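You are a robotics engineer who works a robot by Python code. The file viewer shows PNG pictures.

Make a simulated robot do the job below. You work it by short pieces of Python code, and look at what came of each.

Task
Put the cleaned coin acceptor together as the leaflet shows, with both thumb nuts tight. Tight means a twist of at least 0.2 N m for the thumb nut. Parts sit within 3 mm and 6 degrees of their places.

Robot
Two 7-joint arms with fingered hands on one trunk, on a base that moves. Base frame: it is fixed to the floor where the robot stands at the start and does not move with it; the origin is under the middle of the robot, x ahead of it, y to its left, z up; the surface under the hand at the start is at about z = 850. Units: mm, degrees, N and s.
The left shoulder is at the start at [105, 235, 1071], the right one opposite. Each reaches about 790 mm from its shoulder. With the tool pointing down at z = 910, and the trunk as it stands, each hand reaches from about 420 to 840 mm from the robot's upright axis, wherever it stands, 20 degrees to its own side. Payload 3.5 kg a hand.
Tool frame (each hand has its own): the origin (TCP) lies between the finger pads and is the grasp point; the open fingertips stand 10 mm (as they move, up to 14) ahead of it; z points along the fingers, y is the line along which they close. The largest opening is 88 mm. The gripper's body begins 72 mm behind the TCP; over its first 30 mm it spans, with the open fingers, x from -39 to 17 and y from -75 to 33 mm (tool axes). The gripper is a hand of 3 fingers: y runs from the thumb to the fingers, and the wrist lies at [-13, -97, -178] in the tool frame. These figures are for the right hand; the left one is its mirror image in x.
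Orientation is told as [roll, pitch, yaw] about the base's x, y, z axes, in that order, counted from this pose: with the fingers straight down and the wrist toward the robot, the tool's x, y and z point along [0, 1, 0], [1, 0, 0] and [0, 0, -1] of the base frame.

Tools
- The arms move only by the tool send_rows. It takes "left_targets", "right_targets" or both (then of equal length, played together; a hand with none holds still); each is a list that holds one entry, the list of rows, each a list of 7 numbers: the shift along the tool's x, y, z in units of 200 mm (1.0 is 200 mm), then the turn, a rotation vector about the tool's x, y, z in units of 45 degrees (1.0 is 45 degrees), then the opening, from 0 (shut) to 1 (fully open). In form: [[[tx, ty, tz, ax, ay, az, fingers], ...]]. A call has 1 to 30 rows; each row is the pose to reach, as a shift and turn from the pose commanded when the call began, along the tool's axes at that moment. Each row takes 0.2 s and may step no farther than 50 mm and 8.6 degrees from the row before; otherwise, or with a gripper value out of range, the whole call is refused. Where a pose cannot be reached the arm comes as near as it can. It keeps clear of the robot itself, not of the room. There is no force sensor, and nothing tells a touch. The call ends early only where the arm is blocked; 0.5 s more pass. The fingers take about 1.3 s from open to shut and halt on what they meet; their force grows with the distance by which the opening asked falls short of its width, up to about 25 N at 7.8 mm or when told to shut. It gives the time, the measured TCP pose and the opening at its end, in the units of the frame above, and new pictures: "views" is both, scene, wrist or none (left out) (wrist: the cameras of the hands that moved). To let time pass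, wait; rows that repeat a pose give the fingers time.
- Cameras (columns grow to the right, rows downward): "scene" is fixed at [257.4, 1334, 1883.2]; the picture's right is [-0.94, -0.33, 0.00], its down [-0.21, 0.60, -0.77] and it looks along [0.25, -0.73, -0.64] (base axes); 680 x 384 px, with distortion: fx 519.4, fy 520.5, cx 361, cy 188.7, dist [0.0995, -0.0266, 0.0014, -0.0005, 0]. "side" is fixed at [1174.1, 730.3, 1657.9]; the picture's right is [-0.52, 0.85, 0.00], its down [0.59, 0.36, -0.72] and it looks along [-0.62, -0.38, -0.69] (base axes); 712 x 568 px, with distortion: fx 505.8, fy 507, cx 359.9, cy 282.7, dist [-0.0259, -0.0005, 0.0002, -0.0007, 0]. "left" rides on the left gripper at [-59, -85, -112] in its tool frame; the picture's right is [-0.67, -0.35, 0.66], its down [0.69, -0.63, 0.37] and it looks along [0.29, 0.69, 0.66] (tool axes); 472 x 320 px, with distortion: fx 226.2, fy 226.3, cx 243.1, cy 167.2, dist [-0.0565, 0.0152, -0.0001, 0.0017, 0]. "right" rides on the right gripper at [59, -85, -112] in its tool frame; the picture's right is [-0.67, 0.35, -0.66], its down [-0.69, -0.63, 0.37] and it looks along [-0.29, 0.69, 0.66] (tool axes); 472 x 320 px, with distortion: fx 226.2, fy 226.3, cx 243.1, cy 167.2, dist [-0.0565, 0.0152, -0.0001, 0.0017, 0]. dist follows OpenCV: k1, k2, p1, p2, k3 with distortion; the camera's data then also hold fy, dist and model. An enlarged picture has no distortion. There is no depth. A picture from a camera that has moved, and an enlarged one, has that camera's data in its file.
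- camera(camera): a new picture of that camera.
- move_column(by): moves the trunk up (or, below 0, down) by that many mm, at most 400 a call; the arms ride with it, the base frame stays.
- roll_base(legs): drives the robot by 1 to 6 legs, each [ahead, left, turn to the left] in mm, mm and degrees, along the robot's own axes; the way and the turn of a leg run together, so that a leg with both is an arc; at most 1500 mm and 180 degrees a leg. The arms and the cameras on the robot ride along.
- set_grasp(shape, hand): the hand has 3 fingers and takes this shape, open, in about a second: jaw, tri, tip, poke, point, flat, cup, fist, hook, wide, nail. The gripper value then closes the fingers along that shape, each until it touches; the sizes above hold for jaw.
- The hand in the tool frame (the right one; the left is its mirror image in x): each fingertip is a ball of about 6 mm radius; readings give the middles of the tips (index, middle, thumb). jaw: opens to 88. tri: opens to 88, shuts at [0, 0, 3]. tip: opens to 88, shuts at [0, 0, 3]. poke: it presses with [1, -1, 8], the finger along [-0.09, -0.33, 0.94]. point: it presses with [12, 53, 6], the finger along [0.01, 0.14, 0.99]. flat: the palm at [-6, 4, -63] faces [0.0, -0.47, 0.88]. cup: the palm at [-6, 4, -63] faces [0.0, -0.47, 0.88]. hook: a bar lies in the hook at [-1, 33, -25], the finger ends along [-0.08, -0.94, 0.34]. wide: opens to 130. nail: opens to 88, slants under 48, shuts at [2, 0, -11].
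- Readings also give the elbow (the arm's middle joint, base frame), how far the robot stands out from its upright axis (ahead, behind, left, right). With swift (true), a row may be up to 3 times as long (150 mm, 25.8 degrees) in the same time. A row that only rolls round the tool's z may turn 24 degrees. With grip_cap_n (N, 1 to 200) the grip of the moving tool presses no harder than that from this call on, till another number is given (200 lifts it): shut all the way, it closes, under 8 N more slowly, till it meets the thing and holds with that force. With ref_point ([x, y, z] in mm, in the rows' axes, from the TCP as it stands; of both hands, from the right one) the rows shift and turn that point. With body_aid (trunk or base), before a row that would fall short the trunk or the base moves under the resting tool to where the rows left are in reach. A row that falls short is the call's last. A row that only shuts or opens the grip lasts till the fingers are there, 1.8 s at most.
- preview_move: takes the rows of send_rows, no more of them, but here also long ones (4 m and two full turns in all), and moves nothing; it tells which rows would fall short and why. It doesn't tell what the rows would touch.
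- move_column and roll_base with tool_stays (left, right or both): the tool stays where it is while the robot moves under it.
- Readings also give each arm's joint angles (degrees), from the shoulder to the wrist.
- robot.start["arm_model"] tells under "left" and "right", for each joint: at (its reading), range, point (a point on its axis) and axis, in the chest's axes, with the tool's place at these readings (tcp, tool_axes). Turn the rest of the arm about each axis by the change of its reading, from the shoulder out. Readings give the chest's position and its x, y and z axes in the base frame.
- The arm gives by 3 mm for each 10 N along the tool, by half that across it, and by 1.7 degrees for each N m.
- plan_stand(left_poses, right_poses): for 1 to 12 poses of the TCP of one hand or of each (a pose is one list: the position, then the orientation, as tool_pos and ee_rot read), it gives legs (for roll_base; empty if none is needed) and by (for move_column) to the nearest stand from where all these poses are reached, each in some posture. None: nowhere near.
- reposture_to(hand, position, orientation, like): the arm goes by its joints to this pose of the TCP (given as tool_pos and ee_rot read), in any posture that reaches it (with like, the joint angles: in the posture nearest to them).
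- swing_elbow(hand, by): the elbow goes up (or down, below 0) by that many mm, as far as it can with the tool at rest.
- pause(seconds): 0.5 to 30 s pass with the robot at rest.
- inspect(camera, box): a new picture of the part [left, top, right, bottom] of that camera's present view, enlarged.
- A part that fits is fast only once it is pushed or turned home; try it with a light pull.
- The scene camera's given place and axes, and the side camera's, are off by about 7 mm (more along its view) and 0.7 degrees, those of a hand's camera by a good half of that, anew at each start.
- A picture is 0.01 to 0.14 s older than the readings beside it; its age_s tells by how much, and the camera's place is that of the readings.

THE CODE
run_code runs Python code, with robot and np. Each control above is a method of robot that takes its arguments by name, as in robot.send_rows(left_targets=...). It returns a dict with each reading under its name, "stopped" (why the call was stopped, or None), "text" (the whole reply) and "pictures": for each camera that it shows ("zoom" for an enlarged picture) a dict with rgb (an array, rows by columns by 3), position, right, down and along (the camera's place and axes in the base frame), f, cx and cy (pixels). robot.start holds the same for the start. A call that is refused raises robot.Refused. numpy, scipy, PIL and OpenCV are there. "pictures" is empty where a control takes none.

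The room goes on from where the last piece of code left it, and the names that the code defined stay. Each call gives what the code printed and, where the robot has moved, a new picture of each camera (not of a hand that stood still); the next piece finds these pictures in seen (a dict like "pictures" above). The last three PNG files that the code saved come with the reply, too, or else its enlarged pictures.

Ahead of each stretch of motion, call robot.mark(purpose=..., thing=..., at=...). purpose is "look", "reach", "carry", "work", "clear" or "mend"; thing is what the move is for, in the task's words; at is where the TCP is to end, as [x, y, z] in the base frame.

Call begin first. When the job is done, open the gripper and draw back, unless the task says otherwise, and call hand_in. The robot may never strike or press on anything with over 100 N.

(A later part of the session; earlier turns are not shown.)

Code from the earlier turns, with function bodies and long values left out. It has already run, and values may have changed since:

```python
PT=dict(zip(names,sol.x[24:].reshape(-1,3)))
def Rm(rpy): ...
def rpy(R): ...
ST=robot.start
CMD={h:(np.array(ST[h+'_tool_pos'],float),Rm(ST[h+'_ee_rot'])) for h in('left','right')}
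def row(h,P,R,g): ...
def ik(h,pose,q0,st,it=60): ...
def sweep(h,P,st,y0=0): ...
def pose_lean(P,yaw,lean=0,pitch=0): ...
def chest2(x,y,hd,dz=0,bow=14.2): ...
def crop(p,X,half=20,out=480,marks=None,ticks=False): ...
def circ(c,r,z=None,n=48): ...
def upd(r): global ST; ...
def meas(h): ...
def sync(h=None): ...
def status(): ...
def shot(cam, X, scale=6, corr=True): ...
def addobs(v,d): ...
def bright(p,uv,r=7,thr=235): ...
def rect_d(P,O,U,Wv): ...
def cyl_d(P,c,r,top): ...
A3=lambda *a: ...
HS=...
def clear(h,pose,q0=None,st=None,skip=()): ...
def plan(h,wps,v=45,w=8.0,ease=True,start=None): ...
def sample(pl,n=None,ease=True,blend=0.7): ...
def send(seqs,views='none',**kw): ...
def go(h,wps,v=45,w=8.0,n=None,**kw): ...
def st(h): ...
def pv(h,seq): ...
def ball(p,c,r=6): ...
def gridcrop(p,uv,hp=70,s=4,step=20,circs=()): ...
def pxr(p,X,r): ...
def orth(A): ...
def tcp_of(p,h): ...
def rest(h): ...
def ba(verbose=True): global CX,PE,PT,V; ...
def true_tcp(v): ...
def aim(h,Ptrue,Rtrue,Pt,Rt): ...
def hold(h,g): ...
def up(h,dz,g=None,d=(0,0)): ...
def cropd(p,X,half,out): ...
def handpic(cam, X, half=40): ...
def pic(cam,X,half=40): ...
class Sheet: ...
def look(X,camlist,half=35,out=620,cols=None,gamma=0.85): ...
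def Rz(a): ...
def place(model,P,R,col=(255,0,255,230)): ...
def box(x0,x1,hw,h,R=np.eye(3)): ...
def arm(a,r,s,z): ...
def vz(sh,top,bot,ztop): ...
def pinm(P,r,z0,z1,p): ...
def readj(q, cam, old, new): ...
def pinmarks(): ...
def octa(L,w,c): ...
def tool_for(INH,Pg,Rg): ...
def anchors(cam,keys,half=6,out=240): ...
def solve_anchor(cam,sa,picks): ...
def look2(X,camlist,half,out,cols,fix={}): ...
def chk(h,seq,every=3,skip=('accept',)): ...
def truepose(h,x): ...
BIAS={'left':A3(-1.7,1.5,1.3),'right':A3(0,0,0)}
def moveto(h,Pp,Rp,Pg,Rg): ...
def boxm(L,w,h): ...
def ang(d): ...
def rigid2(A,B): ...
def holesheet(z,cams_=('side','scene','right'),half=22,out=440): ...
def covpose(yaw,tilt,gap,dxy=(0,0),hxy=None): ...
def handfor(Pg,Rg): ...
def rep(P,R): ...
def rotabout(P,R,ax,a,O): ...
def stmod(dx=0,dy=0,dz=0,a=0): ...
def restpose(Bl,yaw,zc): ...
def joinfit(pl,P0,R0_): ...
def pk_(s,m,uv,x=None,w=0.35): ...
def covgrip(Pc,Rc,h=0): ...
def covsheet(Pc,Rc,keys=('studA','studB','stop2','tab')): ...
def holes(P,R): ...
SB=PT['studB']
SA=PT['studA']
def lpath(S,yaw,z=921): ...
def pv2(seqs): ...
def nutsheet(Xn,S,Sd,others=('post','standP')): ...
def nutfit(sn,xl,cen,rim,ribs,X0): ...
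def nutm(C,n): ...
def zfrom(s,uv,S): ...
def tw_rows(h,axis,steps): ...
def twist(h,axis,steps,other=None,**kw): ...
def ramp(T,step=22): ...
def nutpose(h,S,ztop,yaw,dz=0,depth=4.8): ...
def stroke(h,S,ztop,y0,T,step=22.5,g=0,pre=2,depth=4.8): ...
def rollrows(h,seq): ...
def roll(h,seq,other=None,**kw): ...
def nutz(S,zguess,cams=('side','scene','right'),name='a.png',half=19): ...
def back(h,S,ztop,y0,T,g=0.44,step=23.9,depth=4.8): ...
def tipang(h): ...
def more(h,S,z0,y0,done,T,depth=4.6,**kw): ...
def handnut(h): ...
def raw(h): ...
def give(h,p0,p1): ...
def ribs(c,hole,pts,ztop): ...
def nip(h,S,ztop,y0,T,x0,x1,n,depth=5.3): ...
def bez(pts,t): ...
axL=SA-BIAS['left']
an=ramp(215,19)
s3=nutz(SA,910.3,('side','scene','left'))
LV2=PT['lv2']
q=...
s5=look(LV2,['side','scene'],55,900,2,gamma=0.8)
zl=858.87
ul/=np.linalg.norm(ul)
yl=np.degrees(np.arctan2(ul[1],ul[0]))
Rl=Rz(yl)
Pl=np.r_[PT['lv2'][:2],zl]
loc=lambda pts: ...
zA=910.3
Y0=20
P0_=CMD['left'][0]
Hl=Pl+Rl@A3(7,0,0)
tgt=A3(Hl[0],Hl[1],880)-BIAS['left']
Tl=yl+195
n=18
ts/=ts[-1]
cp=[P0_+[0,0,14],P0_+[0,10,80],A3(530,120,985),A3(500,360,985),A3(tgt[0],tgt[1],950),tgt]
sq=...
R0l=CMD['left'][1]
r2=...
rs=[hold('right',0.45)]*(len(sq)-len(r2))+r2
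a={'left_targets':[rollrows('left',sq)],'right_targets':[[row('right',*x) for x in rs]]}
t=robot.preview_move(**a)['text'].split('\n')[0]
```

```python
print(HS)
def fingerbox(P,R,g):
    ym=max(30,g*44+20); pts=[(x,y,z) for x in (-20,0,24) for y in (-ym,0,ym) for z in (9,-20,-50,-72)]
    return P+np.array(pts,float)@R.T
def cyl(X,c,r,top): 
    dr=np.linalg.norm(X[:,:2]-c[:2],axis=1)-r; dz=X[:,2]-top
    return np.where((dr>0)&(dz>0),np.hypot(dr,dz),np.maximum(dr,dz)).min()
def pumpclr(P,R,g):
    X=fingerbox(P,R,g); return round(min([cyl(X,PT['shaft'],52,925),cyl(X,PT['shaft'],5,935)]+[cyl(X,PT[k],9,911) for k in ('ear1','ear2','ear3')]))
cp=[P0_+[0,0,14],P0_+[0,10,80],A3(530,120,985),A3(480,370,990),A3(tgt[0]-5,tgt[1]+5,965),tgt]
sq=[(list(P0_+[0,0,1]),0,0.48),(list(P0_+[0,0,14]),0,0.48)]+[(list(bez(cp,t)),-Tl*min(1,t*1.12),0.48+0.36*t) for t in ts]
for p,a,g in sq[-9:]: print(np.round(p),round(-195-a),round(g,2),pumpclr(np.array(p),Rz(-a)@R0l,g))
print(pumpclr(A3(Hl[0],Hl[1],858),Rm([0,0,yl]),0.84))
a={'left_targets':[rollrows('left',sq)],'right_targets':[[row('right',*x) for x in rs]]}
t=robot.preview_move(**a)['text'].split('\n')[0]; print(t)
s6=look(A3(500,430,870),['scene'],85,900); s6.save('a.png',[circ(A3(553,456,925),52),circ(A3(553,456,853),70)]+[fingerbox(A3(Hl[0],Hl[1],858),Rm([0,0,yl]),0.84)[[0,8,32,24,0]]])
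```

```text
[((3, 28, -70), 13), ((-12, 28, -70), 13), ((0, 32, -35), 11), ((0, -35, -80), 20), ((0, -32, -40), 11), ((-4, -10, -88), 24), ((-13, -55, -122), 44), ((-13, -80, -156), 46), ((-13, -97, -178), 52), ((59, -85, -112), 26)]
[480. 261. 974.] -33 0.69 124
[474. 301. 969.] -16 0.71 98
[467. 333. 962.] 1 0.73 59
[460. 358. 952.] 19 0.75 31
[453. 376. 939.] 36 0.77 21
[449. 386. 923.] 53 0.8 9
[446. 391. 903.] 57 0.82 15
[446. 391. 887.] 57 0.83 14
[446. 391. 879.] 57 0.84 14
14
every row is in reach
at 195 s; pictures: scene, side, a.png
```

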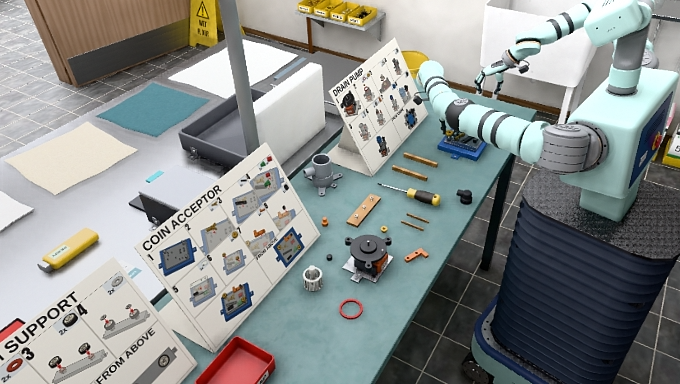

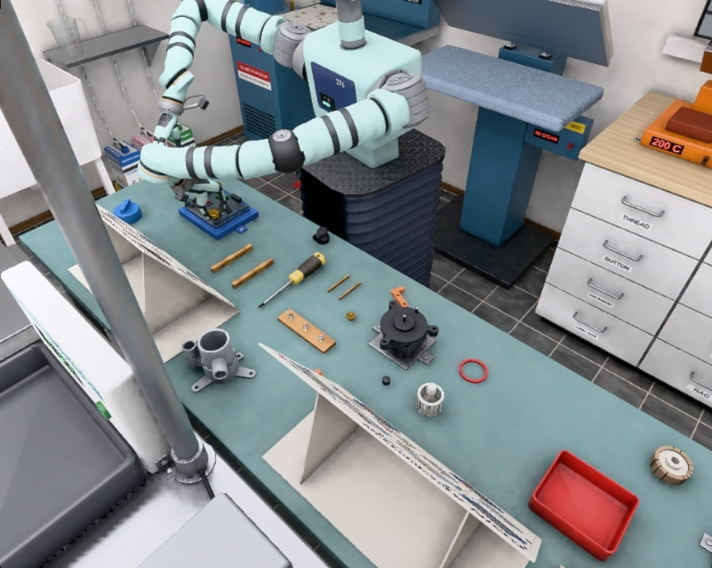

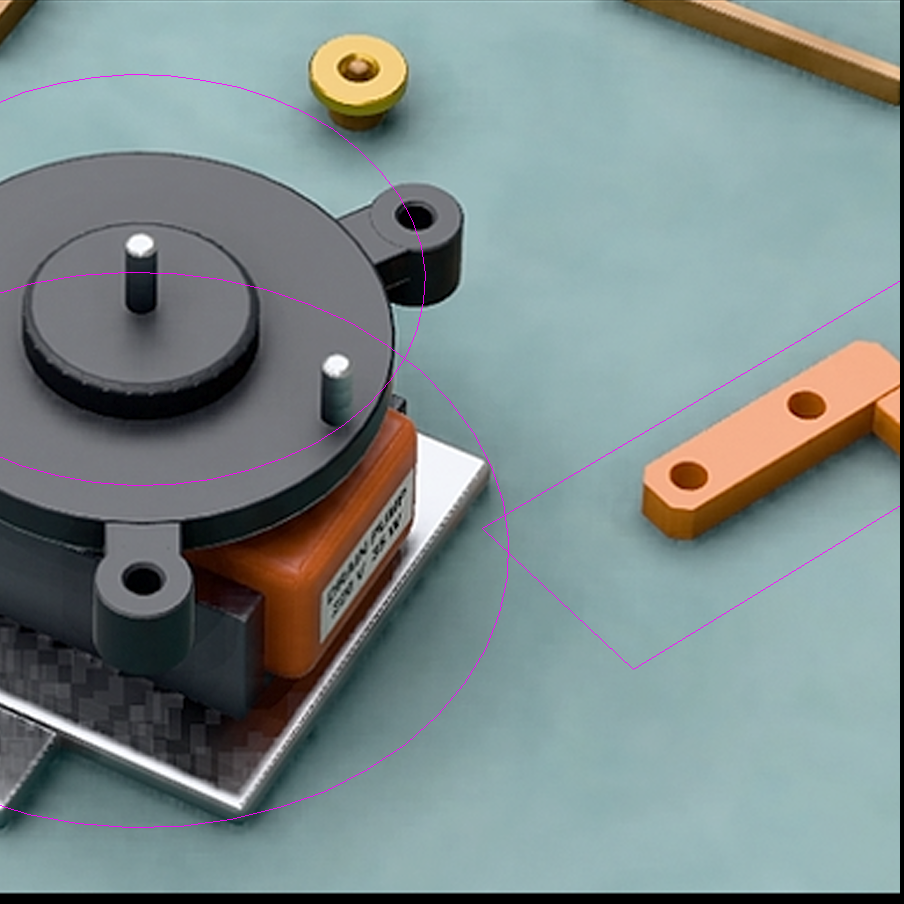

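```python
tgt=Pl+Rl@A3(7.5,0,0); tgt[2]=882; tgt=tgt-BIAS['left']
cp=[P0_+[0,0,14],P0_+[0,10,80],A3(535,120,985),A3(475,370,995),A3(tgt[0]-16,tgt[1],975),tgt]
sq=[(list(P0_+[0,0,1]),0,0.48),(list(P0_+[0,0,14]),0,0.48)]+[(list(bez(cp,t)),-Tl*min(1,t*1.17),0.48+0.35*t**3) for t in ts]
print([pumpclr(np.array(p),Rz(-a)@R0l,g) for p,a,g in sq[-9:]])
a={'left_targets':[rollrows('left',sq)],'right_targets':[[row('right',*x) for x in rs]]}
t=robot.preview_move(**a)['text'].split('\n')[0]; print(t)
if 'every row' in t:
    robot.mark(purpose='reach',thing='thumb nut',at=[float(x) for x in rs[-1][0]])
    roll('left',sq,('right',rs),swift=True); status()
    rows,_=tw_rows('right',SA-BIAS['right'],[(a,0,0.42) for a in np.arange(15,391,15)])
    print(robot.preview_move(right_targets=[rows])['text'].split('\n')[0])
    PT['nutA']=A3(SA[0],SA[1],zA)
    c0=handnut('right')
    sa=Sheet(anchors('right',['nutA','pivot','stop1','tab'],8,400)+anchors('left',['lv1','lv2','ear1','ppin'],8,400),4,0.7); sa.save('a.png',[PT[k] for k in ['nutA','pivot','stop1','tab','lv1','lv2','ear1','ppin']])
    Sheet([c0],1,0.7).save('b.png')
```

```text
[133, 100, 62, 43, 28, 18, 19, 16, 14]
every row is in reach
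t 199.9 stopped None base [4.1, 46.9, -19.9] chest [14.7, 40.4, 1154.7]
left [444.6, 394.1, 880.4] [-0.1, 0.0, 56.6] gap 75.4 tri tips [[-8.3, 42.2, 4.2], [7.4, 41.6, 3.1], [0.1, -42.8, 2.7]] q [-13.1, 113.3, -14.2, 136.2, 74.8, -88.5, 165.2] elb [271.4, 503.5, 1250.0]
right [466.5, -129.0, 908.2] [-0.1, -0.2, 20.1] gap 37.9 tri tips [[7.4, 23.9, 2.8], [-6.7, 23.5, 3.4], [-0.1, -25.3, 2.2]] q [100.9, 44.5, -100.2, 107.2, -137.0, 47.3, -127.2] elb [226.9, -385.7, 1213.8]
right hand would fall short: row 26 (row 26: the arm would meet the robot's body; short by 0.0 mm and 6.0 degrees; another posture of the arm reaches the last pose; with body_aid the robot looks for a place from which the rows are in reach)
at 200 s; pictures: scene, right, left, side, a.png, b.png
```

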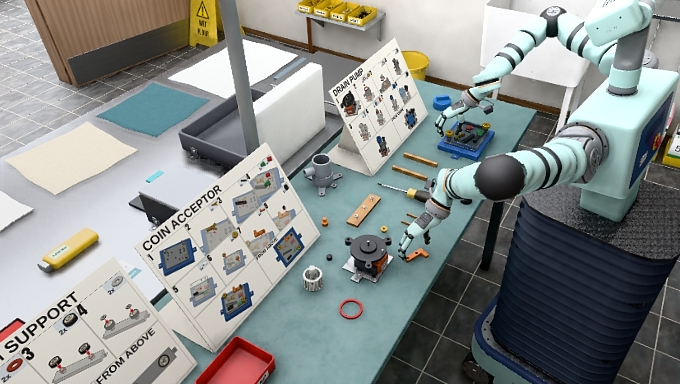

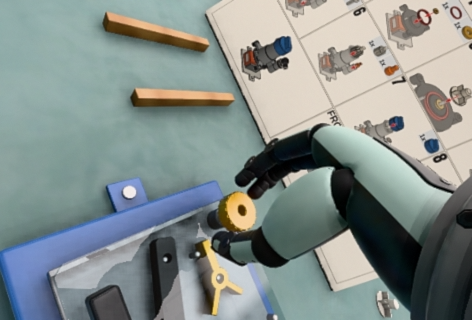

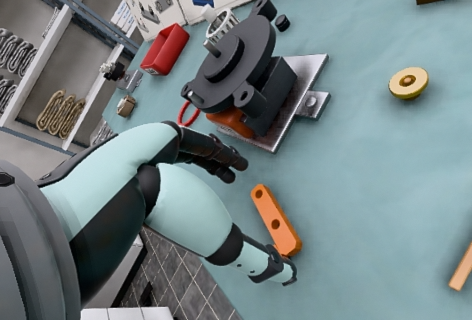

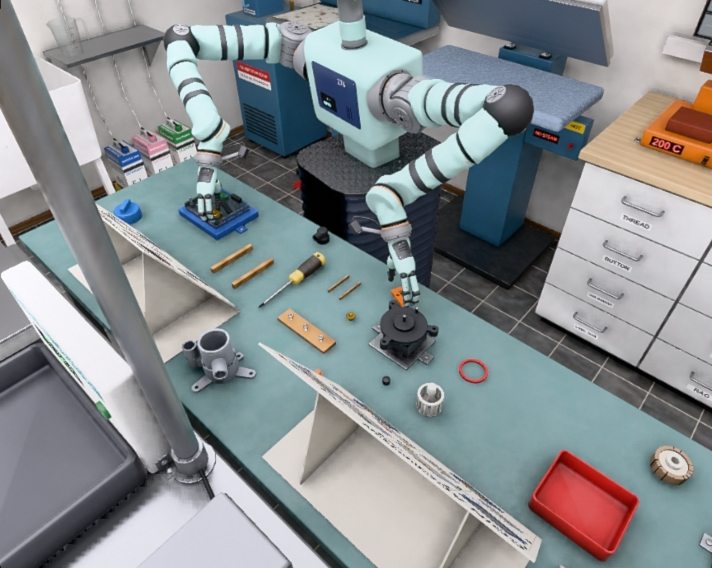

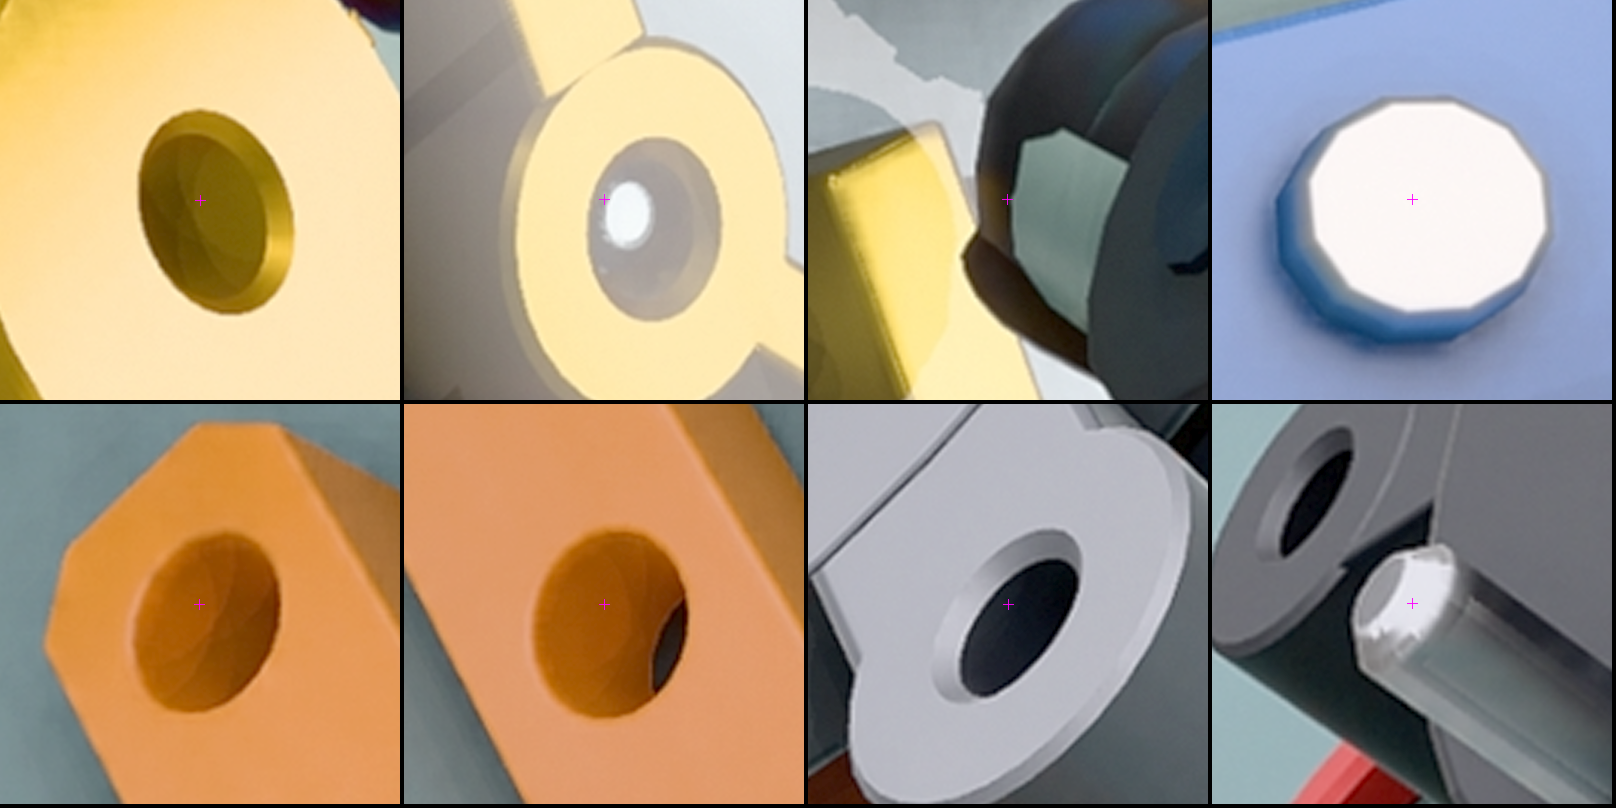

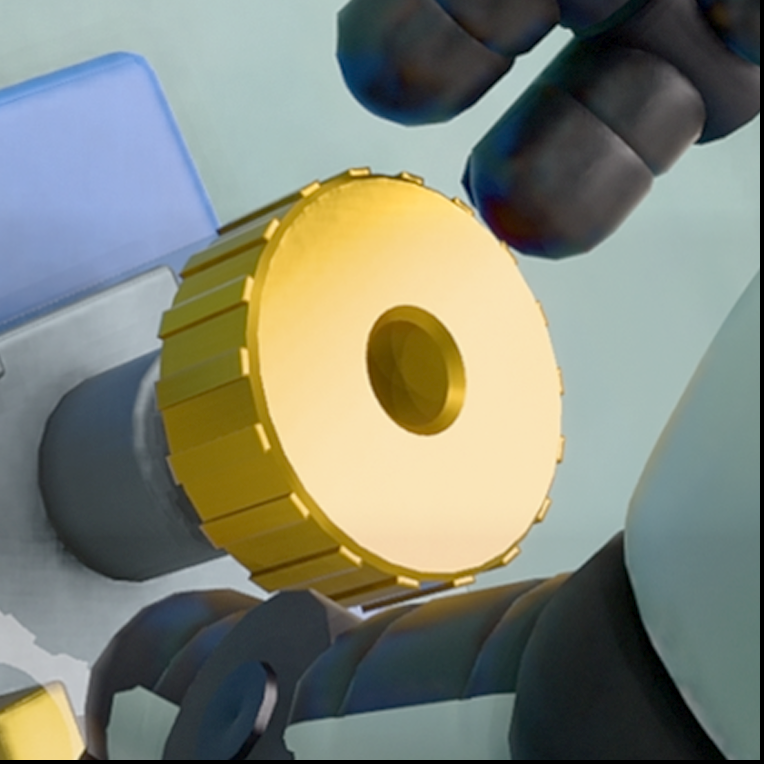

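```python
xa=solve_anchor('right',sa,{'nutA':(216,212),'pivot':(630,213),'tab':(1428,204)})
Ph,Rh=truepose('right',xa); bR=Ph-CMD['right'][0]; print('right true-cmd',bR.round(1))
xl=solve_anchor('left',sa,{'lv1':(206,622),'lv2':(610,623),'ear1':(1007,616)})
Ph,Rh=truepose('left',xl); bL=Ph-CMD['left'][0]; print('left true-cmd',bL.round(1),rpy(Rh).round(1))
rA0=ribs(c0,(416,370),[(245,362),(247,289),(263,437),(299,505),(350,557),(408,581),(463,581),(510,557),(543,510),(560,448)],zA); print(rA0)
BIAS['right']=(bR+[-0.3,1.5,0.9])/2; BIAS['left']=bL
Pg_=Pl+Rl@A3(7.9,0.1,0); Pg_[2]=858.6; Pg_=Pg_-bL; Rg_=Rm([0,0,yl])
ls=sample(plan('left',[(list(Pg_)+[0,0,yl],0.8)],v=6),5)
ls+=[(Pg_,Rg_,0)]*6+[(Pg_+[0,0,z],Rg_,0) for z in (2,5,10,16,22,26)]
sq=stroke('right',SA,zA,Y0,365,step=23.5,pre=3); print(len(sq),len(ls))
robot.mark(purpose='work',thing='thumb nut',at=[float(x) for x in sq[-1][0][:3]])
roll('right',sq,('left',ls),grip_cap_n=7.9); status(); zA-=365/360
Xl=Pl+Rl@A3(8,0,25)
c1=handnut('right')
cr=[cropd(pic(c,Xl,48),Xl,48,760) for c in ['side','scene','left']]+[c1]
LEV=[np.array([[35.1,-6.8,0],[38.2,-3.8,0],[38.2,3.8,0],[35.1,6.8,0],[-18.7,6.8,0],[-21.6,3.8,0],[-21.6,-3.8,0],[-18.7,-6.8,0],[35.1,-6.8,0]]),np.array([[-11,7.2,0],[-21.1,7.2,0],[-21.1,23.7,0],[-11,23.7,0],[-11,7.2,0]]),circ(A3(0,0,0),3.7),circ(A3(30.07,0,0),3.7)]
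s5=Sheet(cr,2,0.7); s5.save('a.png',place(LEV,Pl+[0,0,25],Rl))
```

```text
right anchor [-0.68 -0.31  0.46] [-0.01 -0.06 -0.02] res [0.19, -0.11, -0.27, -0.02, 0.02, 0.13]
right true-cmd [-0.4  1.9  0.3]
left anchor [ 0.06 -0.45  0.52] [ 0.07 -0.05  0.11] res [-0.05, -0.01, 0.01, -0.01, 0.04, 0.01]
left true-cmd [-1.1  1.8 -0.5] [ 0.  -0.1 56.5]
(array([ 146.7,  126.9,  166.4, -173.8, -153.6, -133.5, -113.6,  -93.9,
        -73.8,  -53.3]), np.float64(6.5))
20 17
t 205.0 stopped None base [4.1, 46.9, -19.9] chest [14.3, 40.8, 1154.5]
left [445.0, 392.5, 887.4] [-0.1, 0.0, 56.6] gap 52.7 tri tips [[-7.9, 34.4, 3.1], [8.4, 33.4, 2.4], [0.0, -31.9, 2.2]] q [-13.2, 117.0, -14.6, 136.6, 75.3, -85.2, 165.5] elb [271.6, 492.5, 1267.6]
right [467.7, -130.1, 907.8] [0.0, -0.3, 14.7] gap 21.2 tri tips [[7.9, 15.2, 3.1], [-8.3, 13.1, 3.3], [0.9, -17.4, 2.1]] q [132.9, 23.7, -141.6, 106.5, 24.2, -18.6, 143.2] elb [245.2, -249.1, 1331.3]
at 205 s; pictures: scene, right, left, side, a.png
```

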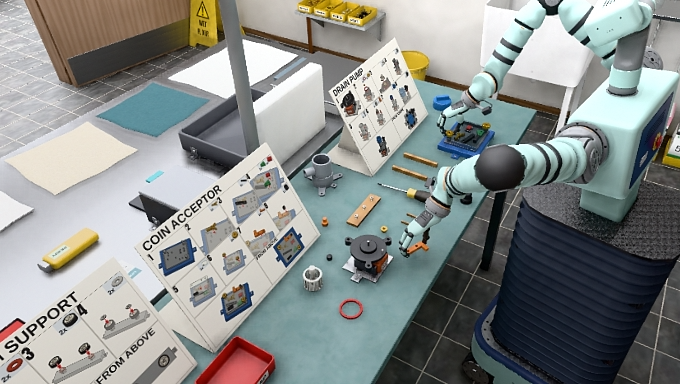

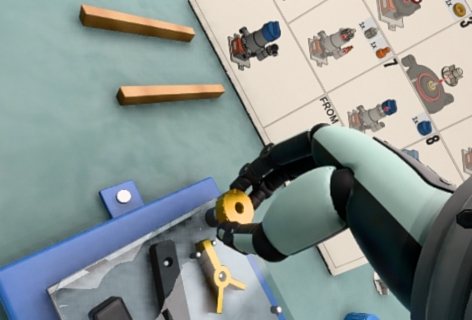

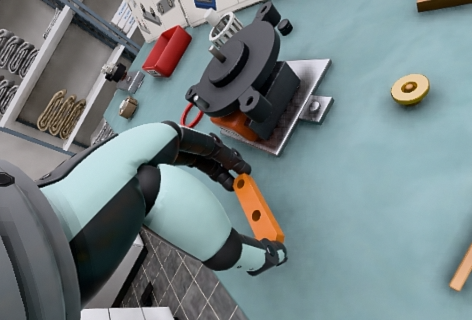

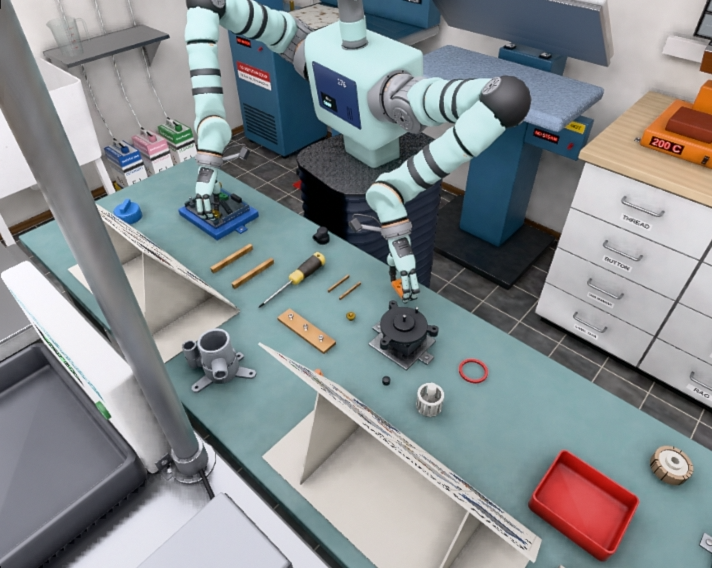

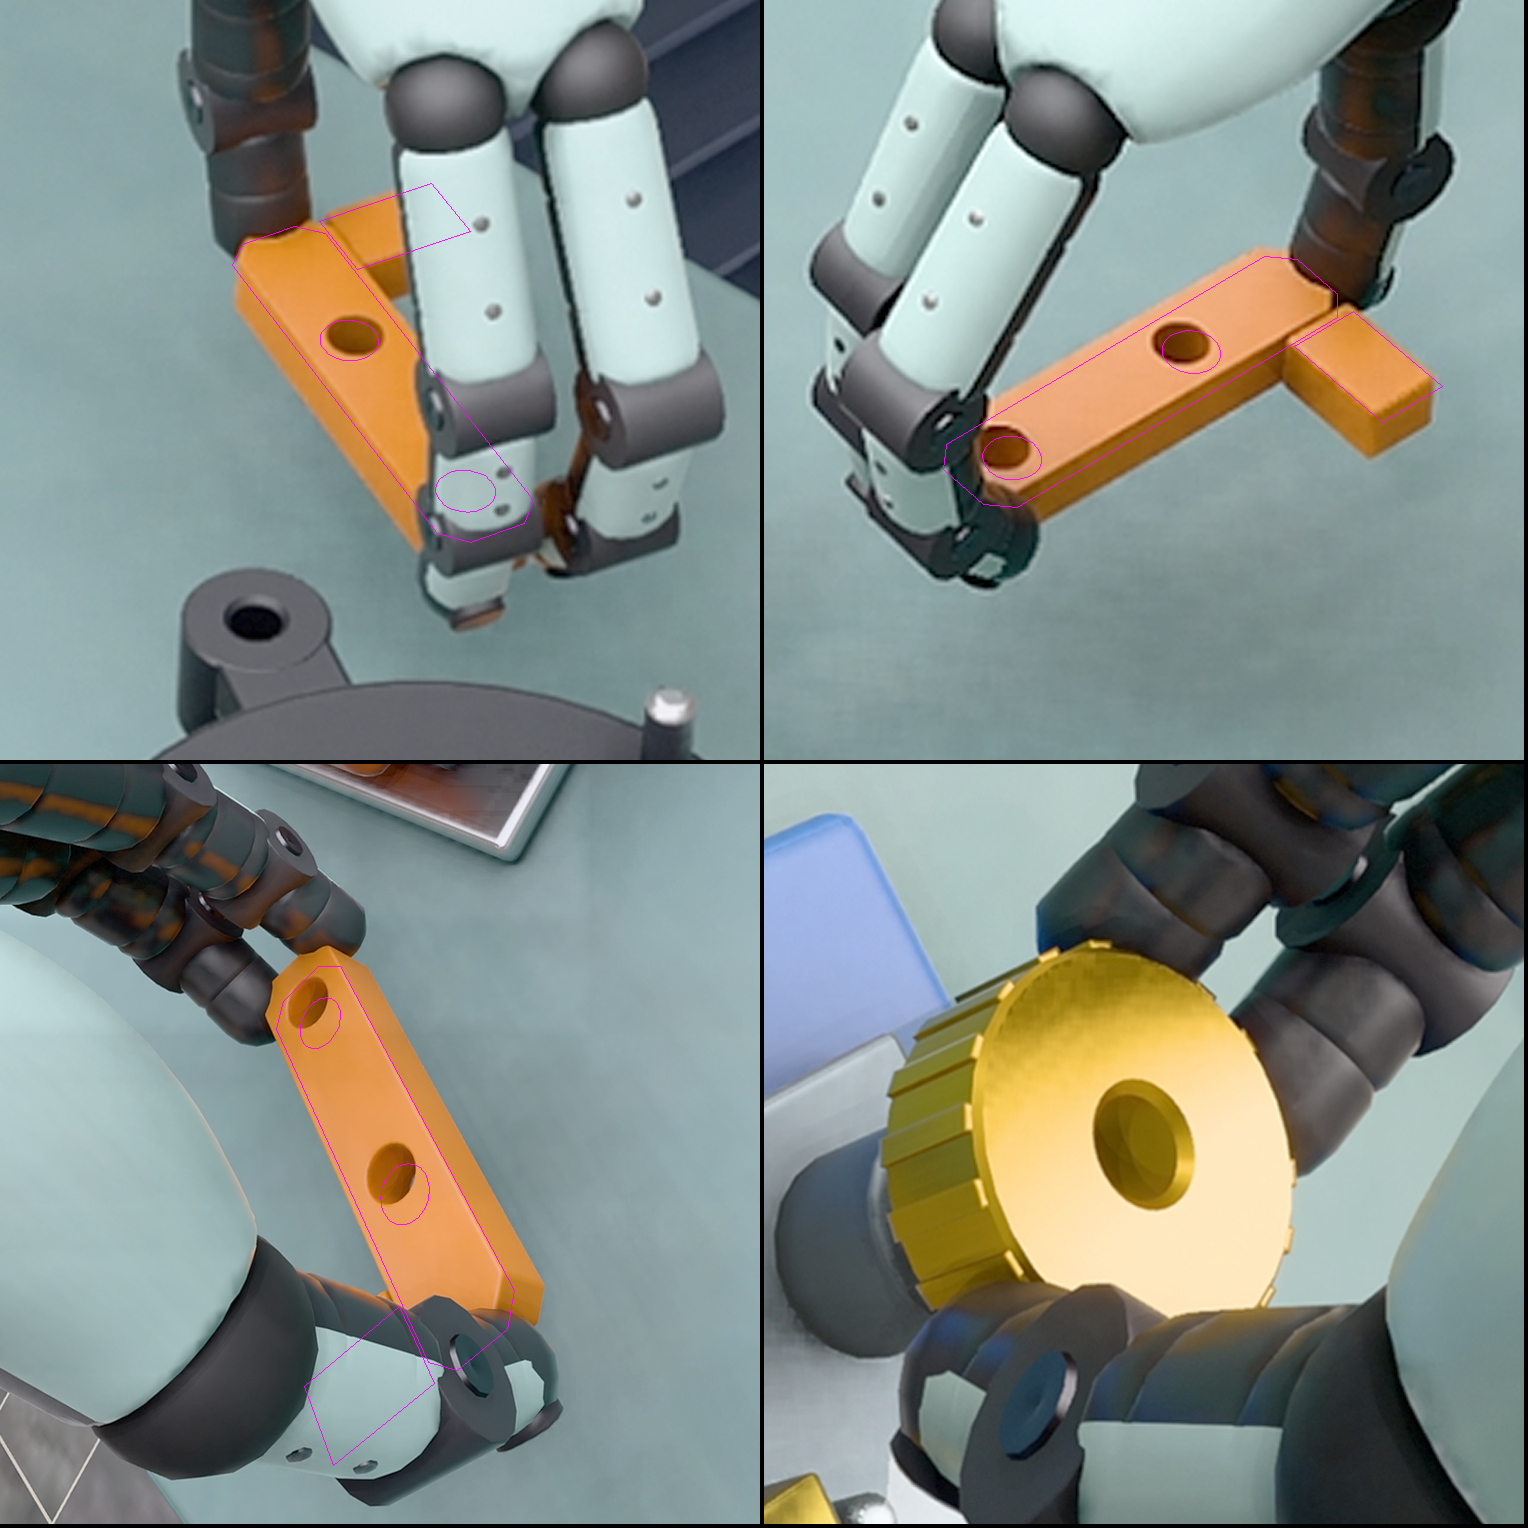

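```python
o=np.array([764,764]); f_=lambda L:[tuple(np.array(p)-o) for p in L]
print(ribs(c1,(379,380),f_([(967,1116),(976,1048),(980,1193),(1014,1264),(1005,990),(1289,1240),(1293,1168)]),zA),'expected',(rA0[1]-365+10)%20-10)
b=back('right',SA,zA,Y0,365); print(len(b))
full=b+[(p,a-365,g) for p,a,g in stroke('right',SA,zA,Y0,365,step=40,pre=1)]
print(robot.preview_move(right_targets=[rollrows('right',b)])['text'].split('\n')[0])
print(robot.preview_move(right_targets=[rollrows('right',b[::2]+[b[-1]]+[(p,max(a-365,-365) if a<345 else -20,g) for p,a,g in stroke('right',SA,zA,Y0,365,step=24,pre=0)])])['text'].split('\n')[0])
print(ST["right joints allow a turn about the tool's z of"])
```

```text
(array([136.4, 117.3, 156.4, 176.4,  96.6, -63.4, -42.1]), np.float64(-3.2)) expected 1.5
17
every row is in reach
every row is in reach
[20.0, -360.0]
at 205 s; pictures: scene, side
```

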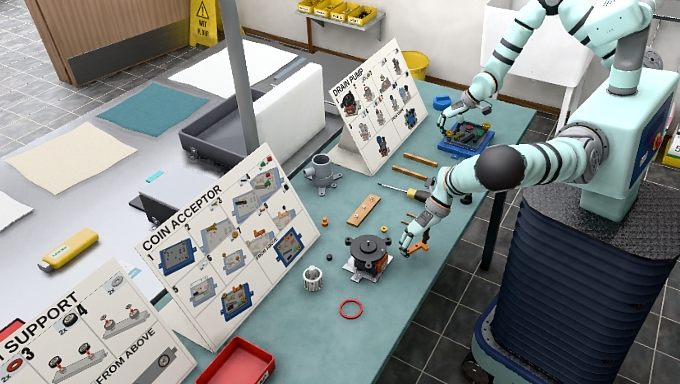

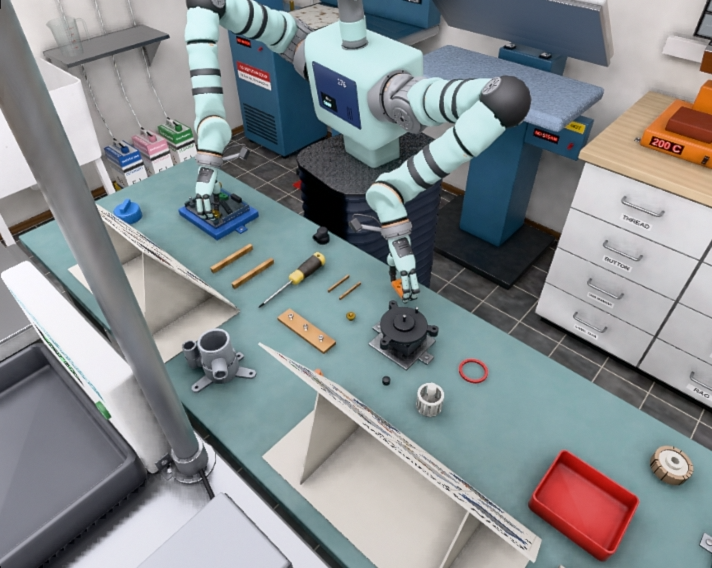

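```python
ok=True
for k in range(3):
    b=back('right',SA,zA,Y0,365)
    robot.mark(purpose='work',thing='thumb nut',at=[float(x) for x in b[-1][0][:3]])
    r=roll('right',b); st('right')
    if r['stopped'] or 'short' in r['text']: ok=False; break
    if k==2: break
    sq=stroke('right',SA,zA,Y0,365,step=23.5,pre=1)
    t=robot.preview_move(right_targets=[rollrows('right',sq)])['text'].split('\n')[0]
    if 'every row' not in t: print(t); ok=False; break
    r=roll('right',sq); st('right'); zA-=365/360
    if r['stopped'] or 'short' in r['text']: ok=False; break
print(zA)
cr=[]
for S in (SA,SB):
    X=A3(S[0],S[1],906.7); cr+=[cropd(pic(c,X-[0,0,5],17),X-[0,0,5],17,600) for c in ('side','scene')]
c0=handnut('right'); s3=Sheet(cr,2,0.7); s3.save('a.png',[circ(A3(S[0],S[1],906.7),r) for S in (SA,SB) for r in (4,12.3)]); Sheet([c0],1,0.7).save('b.png')
```

```text
right t 209.9 [467.8, -127.3, 908.6] [-0.1, -0.3, 20.3] gap 39.4 meas-cmd [-0.5  2.8  2. ] tips [[8.4, 24.8, 3.3], [-8.2, 25.2, 3.4], [1.2, -25.4, 1.9]] q [121, 36, -126, 107, -140, 26, -95] elb [240.7, -322.1, 1291.4]
right t 215.0 [467.3, -129.1, 905.1] [0.5, 0.1, 14.9] gap 18.3 meas-cmd [-1.   1.1 -0.5] tips [[8.0, 14.3, 3.1], [-8.0, 12.9, 3.1], [0.5, -16.4, 2.6]] q [136, 19, -147, 106, 4, -17, 168] elb [245.9, -217.5, 1336.6]
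right t 219.9 [467.0, -127.4, 907.3] [0.0, -0.1, 20.4] gap 38.6 meas-cmd [-1.3  2.7  1.7] tips [[6.9, 25.2, 3.4], [-7.3, 25.3, 2.6], [0.2, -27.6, 2.3]] q [121, 36, -126, 107, -140, 26, -95] elb [243.1, -320.9, 1288.9]
right t 225.1 [466.8, -129.7, 905.5] [0.2, 0.1, 14.7] gap 18.2 meas-cmd [-1.5  0.5  0.9] tips [[6.1, 13.8, 2.8], [-8.3, 12.9, 2.3], [-0.3, -16.5, 3.4]] q [136, 18, -147, 106, 5, -17, 168] elb [246.4, -213.3, 1334.8]
right t 229.9 [467.6, -127.7, 904.9] [0.1, -0.3, 20.5] gap 37.7 meas-cmd [-0.7  2.4  0.3] tips [[7.6, 24.7, 3.6], [-7.0, 24.8, 2.4], [0.0, -26.5, 3.4]] q [120, 36, -125, 106, -140, 26, -95] elb [242.5, -321.7, 1287.6]
907.2583333333332
at 230 s; pictures: scene, right, side, a.png, b.png
```

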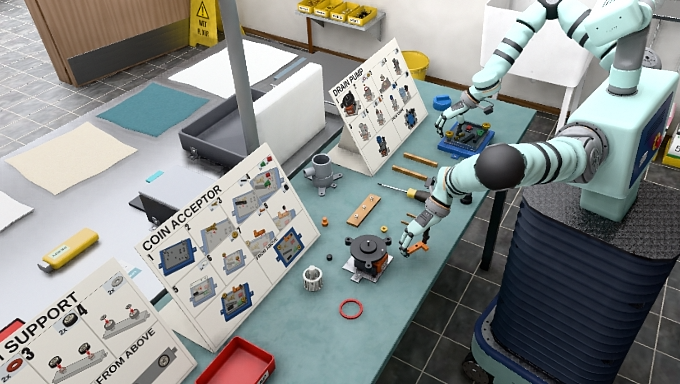

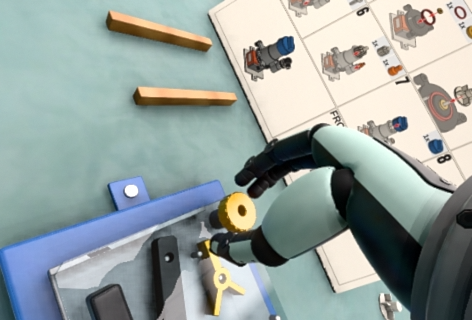

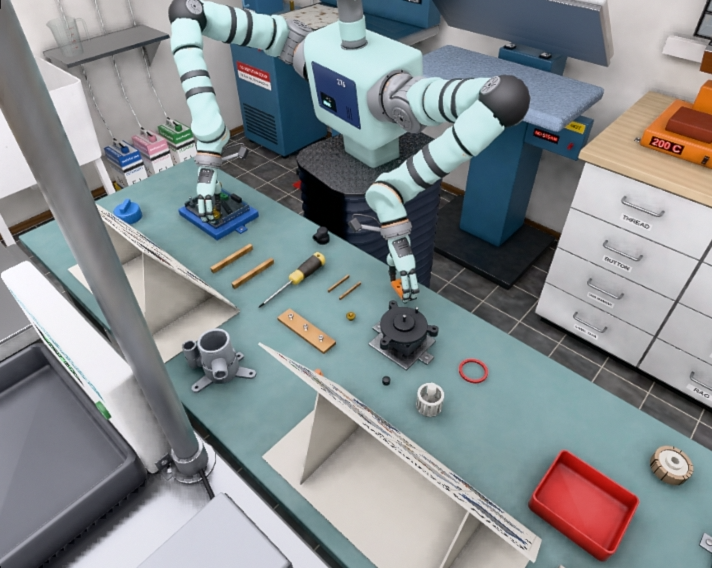

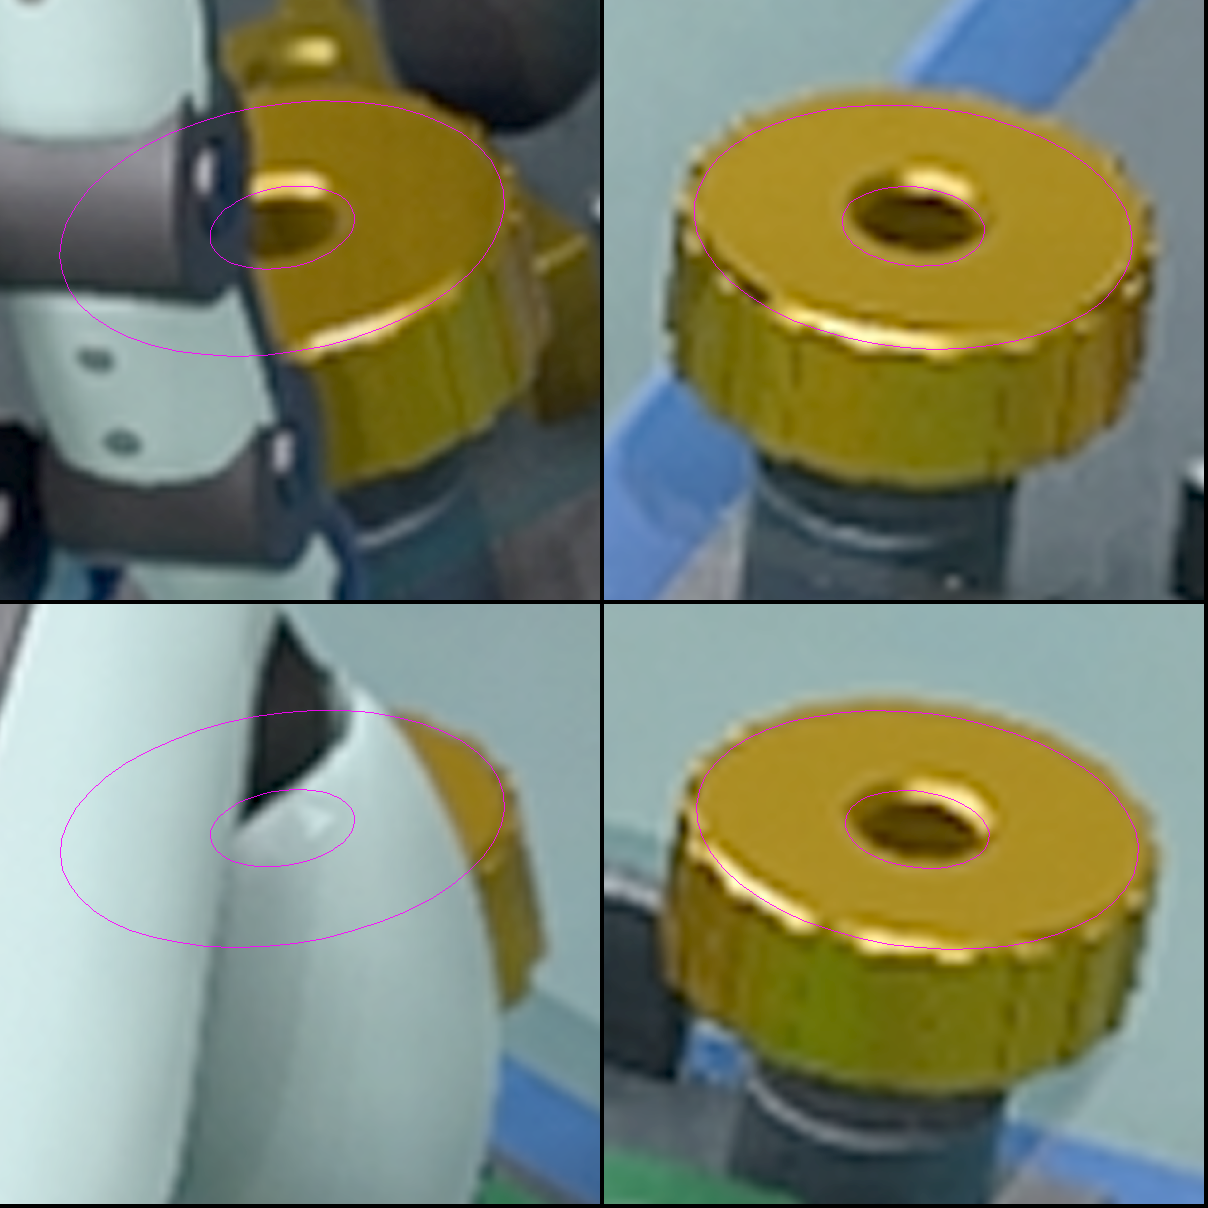

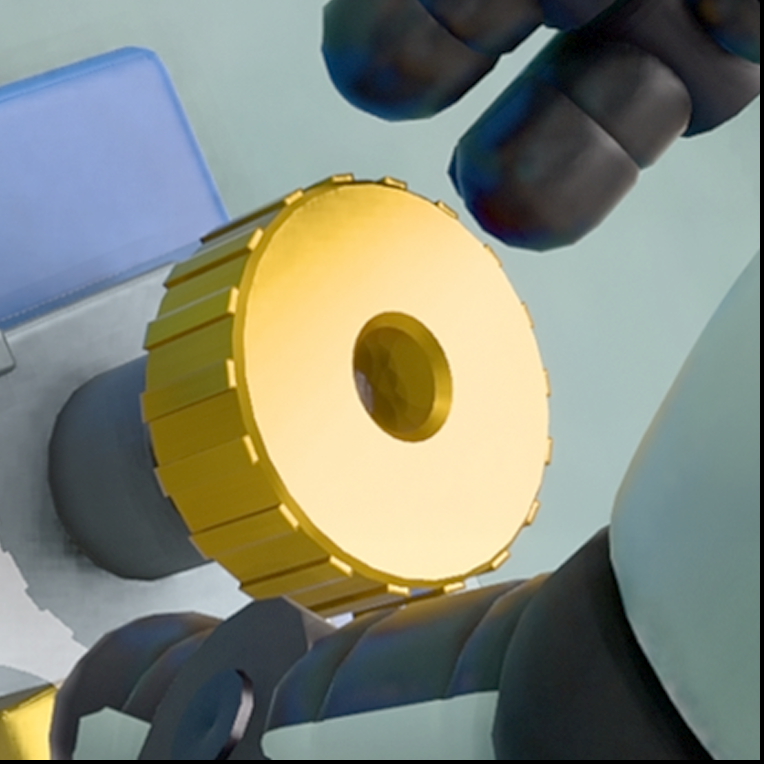

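```python
zA=907.3
sq=stroke('right',SA,zA,Y0,185,step=23.5,pre=1,depth=5.1)
robot.mark(purpose='work',thing='thumb nut',at=[float(x) for x in sq[-1][0][:3]])
roll('right',sq,grip_cap_n=7.9); st('right'); done=185; print('lag',tipang('right'))
cs=[handnut('right')]
while done<300 and abs(tipang('right'))<4.5:
    done=more('right',SA,zA,Y0,done,28,depth=5.1); cs.append(handnut('right'))
s4=Sheet([dict(c) for c in cs[-4:]],2,0.7); s4.save('a.png')
```

```text
right t 233.1 [467.5, -128.0, 904.4] [-0.2, -0.2, -165.0] gap 17.9 meas-cmd [0.6 2.6 0.6] tips [[8.4, 14.0, 3.7], [-7.9, 13.8, 2.7], [-1.0, -17.1, 1.9]] q [107, 1, -122, 32, -88, 134, -43] elb [292.5, -174.7, 1167.7]
lag 2.3
right t 234.6 [467.5, -128.1, 904.4] [0.2, 0.1, 167.4] gap 17.9 meas-cmd [0.6 2.1 0.7] tips [[8.4, 14.0, 3.7], [-7.9, 13.8, 2.7], [-1.0, -17.1, 1.9]] q [104, 7, -113, 34, -80, 128, -14] elb [292.7, -210.5, 1163.2]
done 213 lag 2.3
right t 235.4 [467.1, -128.3, 903.4] [0.2, 0.0, 139.6] gap 18.2 meas-cmd [ 0.1  1.6 -0.2] tips [[8.1, 12.9, 3.2], [-7.9, 13.8, 2.7], [-1.5, -17.9, 1.9]] q [100, 19, -102, 48, -69, 108, 25] elb [286.8, -271.0, 1167.2]
done 241 lag 2.9
right t 236.2 [464.1, -128.9, 903.3] [0.1, 0.2, 111.4] gap 18.3 meas-cmd [-3.2  0.8 -0.3] tips [[7.3, 12.6, 3.1], [-7.2, 15.2, 3.1], [1.0, -17.0, 2.7]] q [96, 31, -95, 66, -62, 82, 64] elb [264.1, -336.8, 1170.5]
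done 269 lag -1.8
right t 237.0 [464.2, -126.8, 905.3] [-0.1, -0.4, 83.3] gap 17.0 meas-cmd [-3.5  2.8  1.8] tips [[7.3, 12.6, 3.1], [-7.5, 13.7, 2.9], [4.3, -15.4, 2.0]] q [94, 40, -92, 82, -64, 55, 103] elb [236.3, -380.2, 1174.9]
done 297 lag -8.8
at 237 s; pictures: scene, right, side, a.png
```

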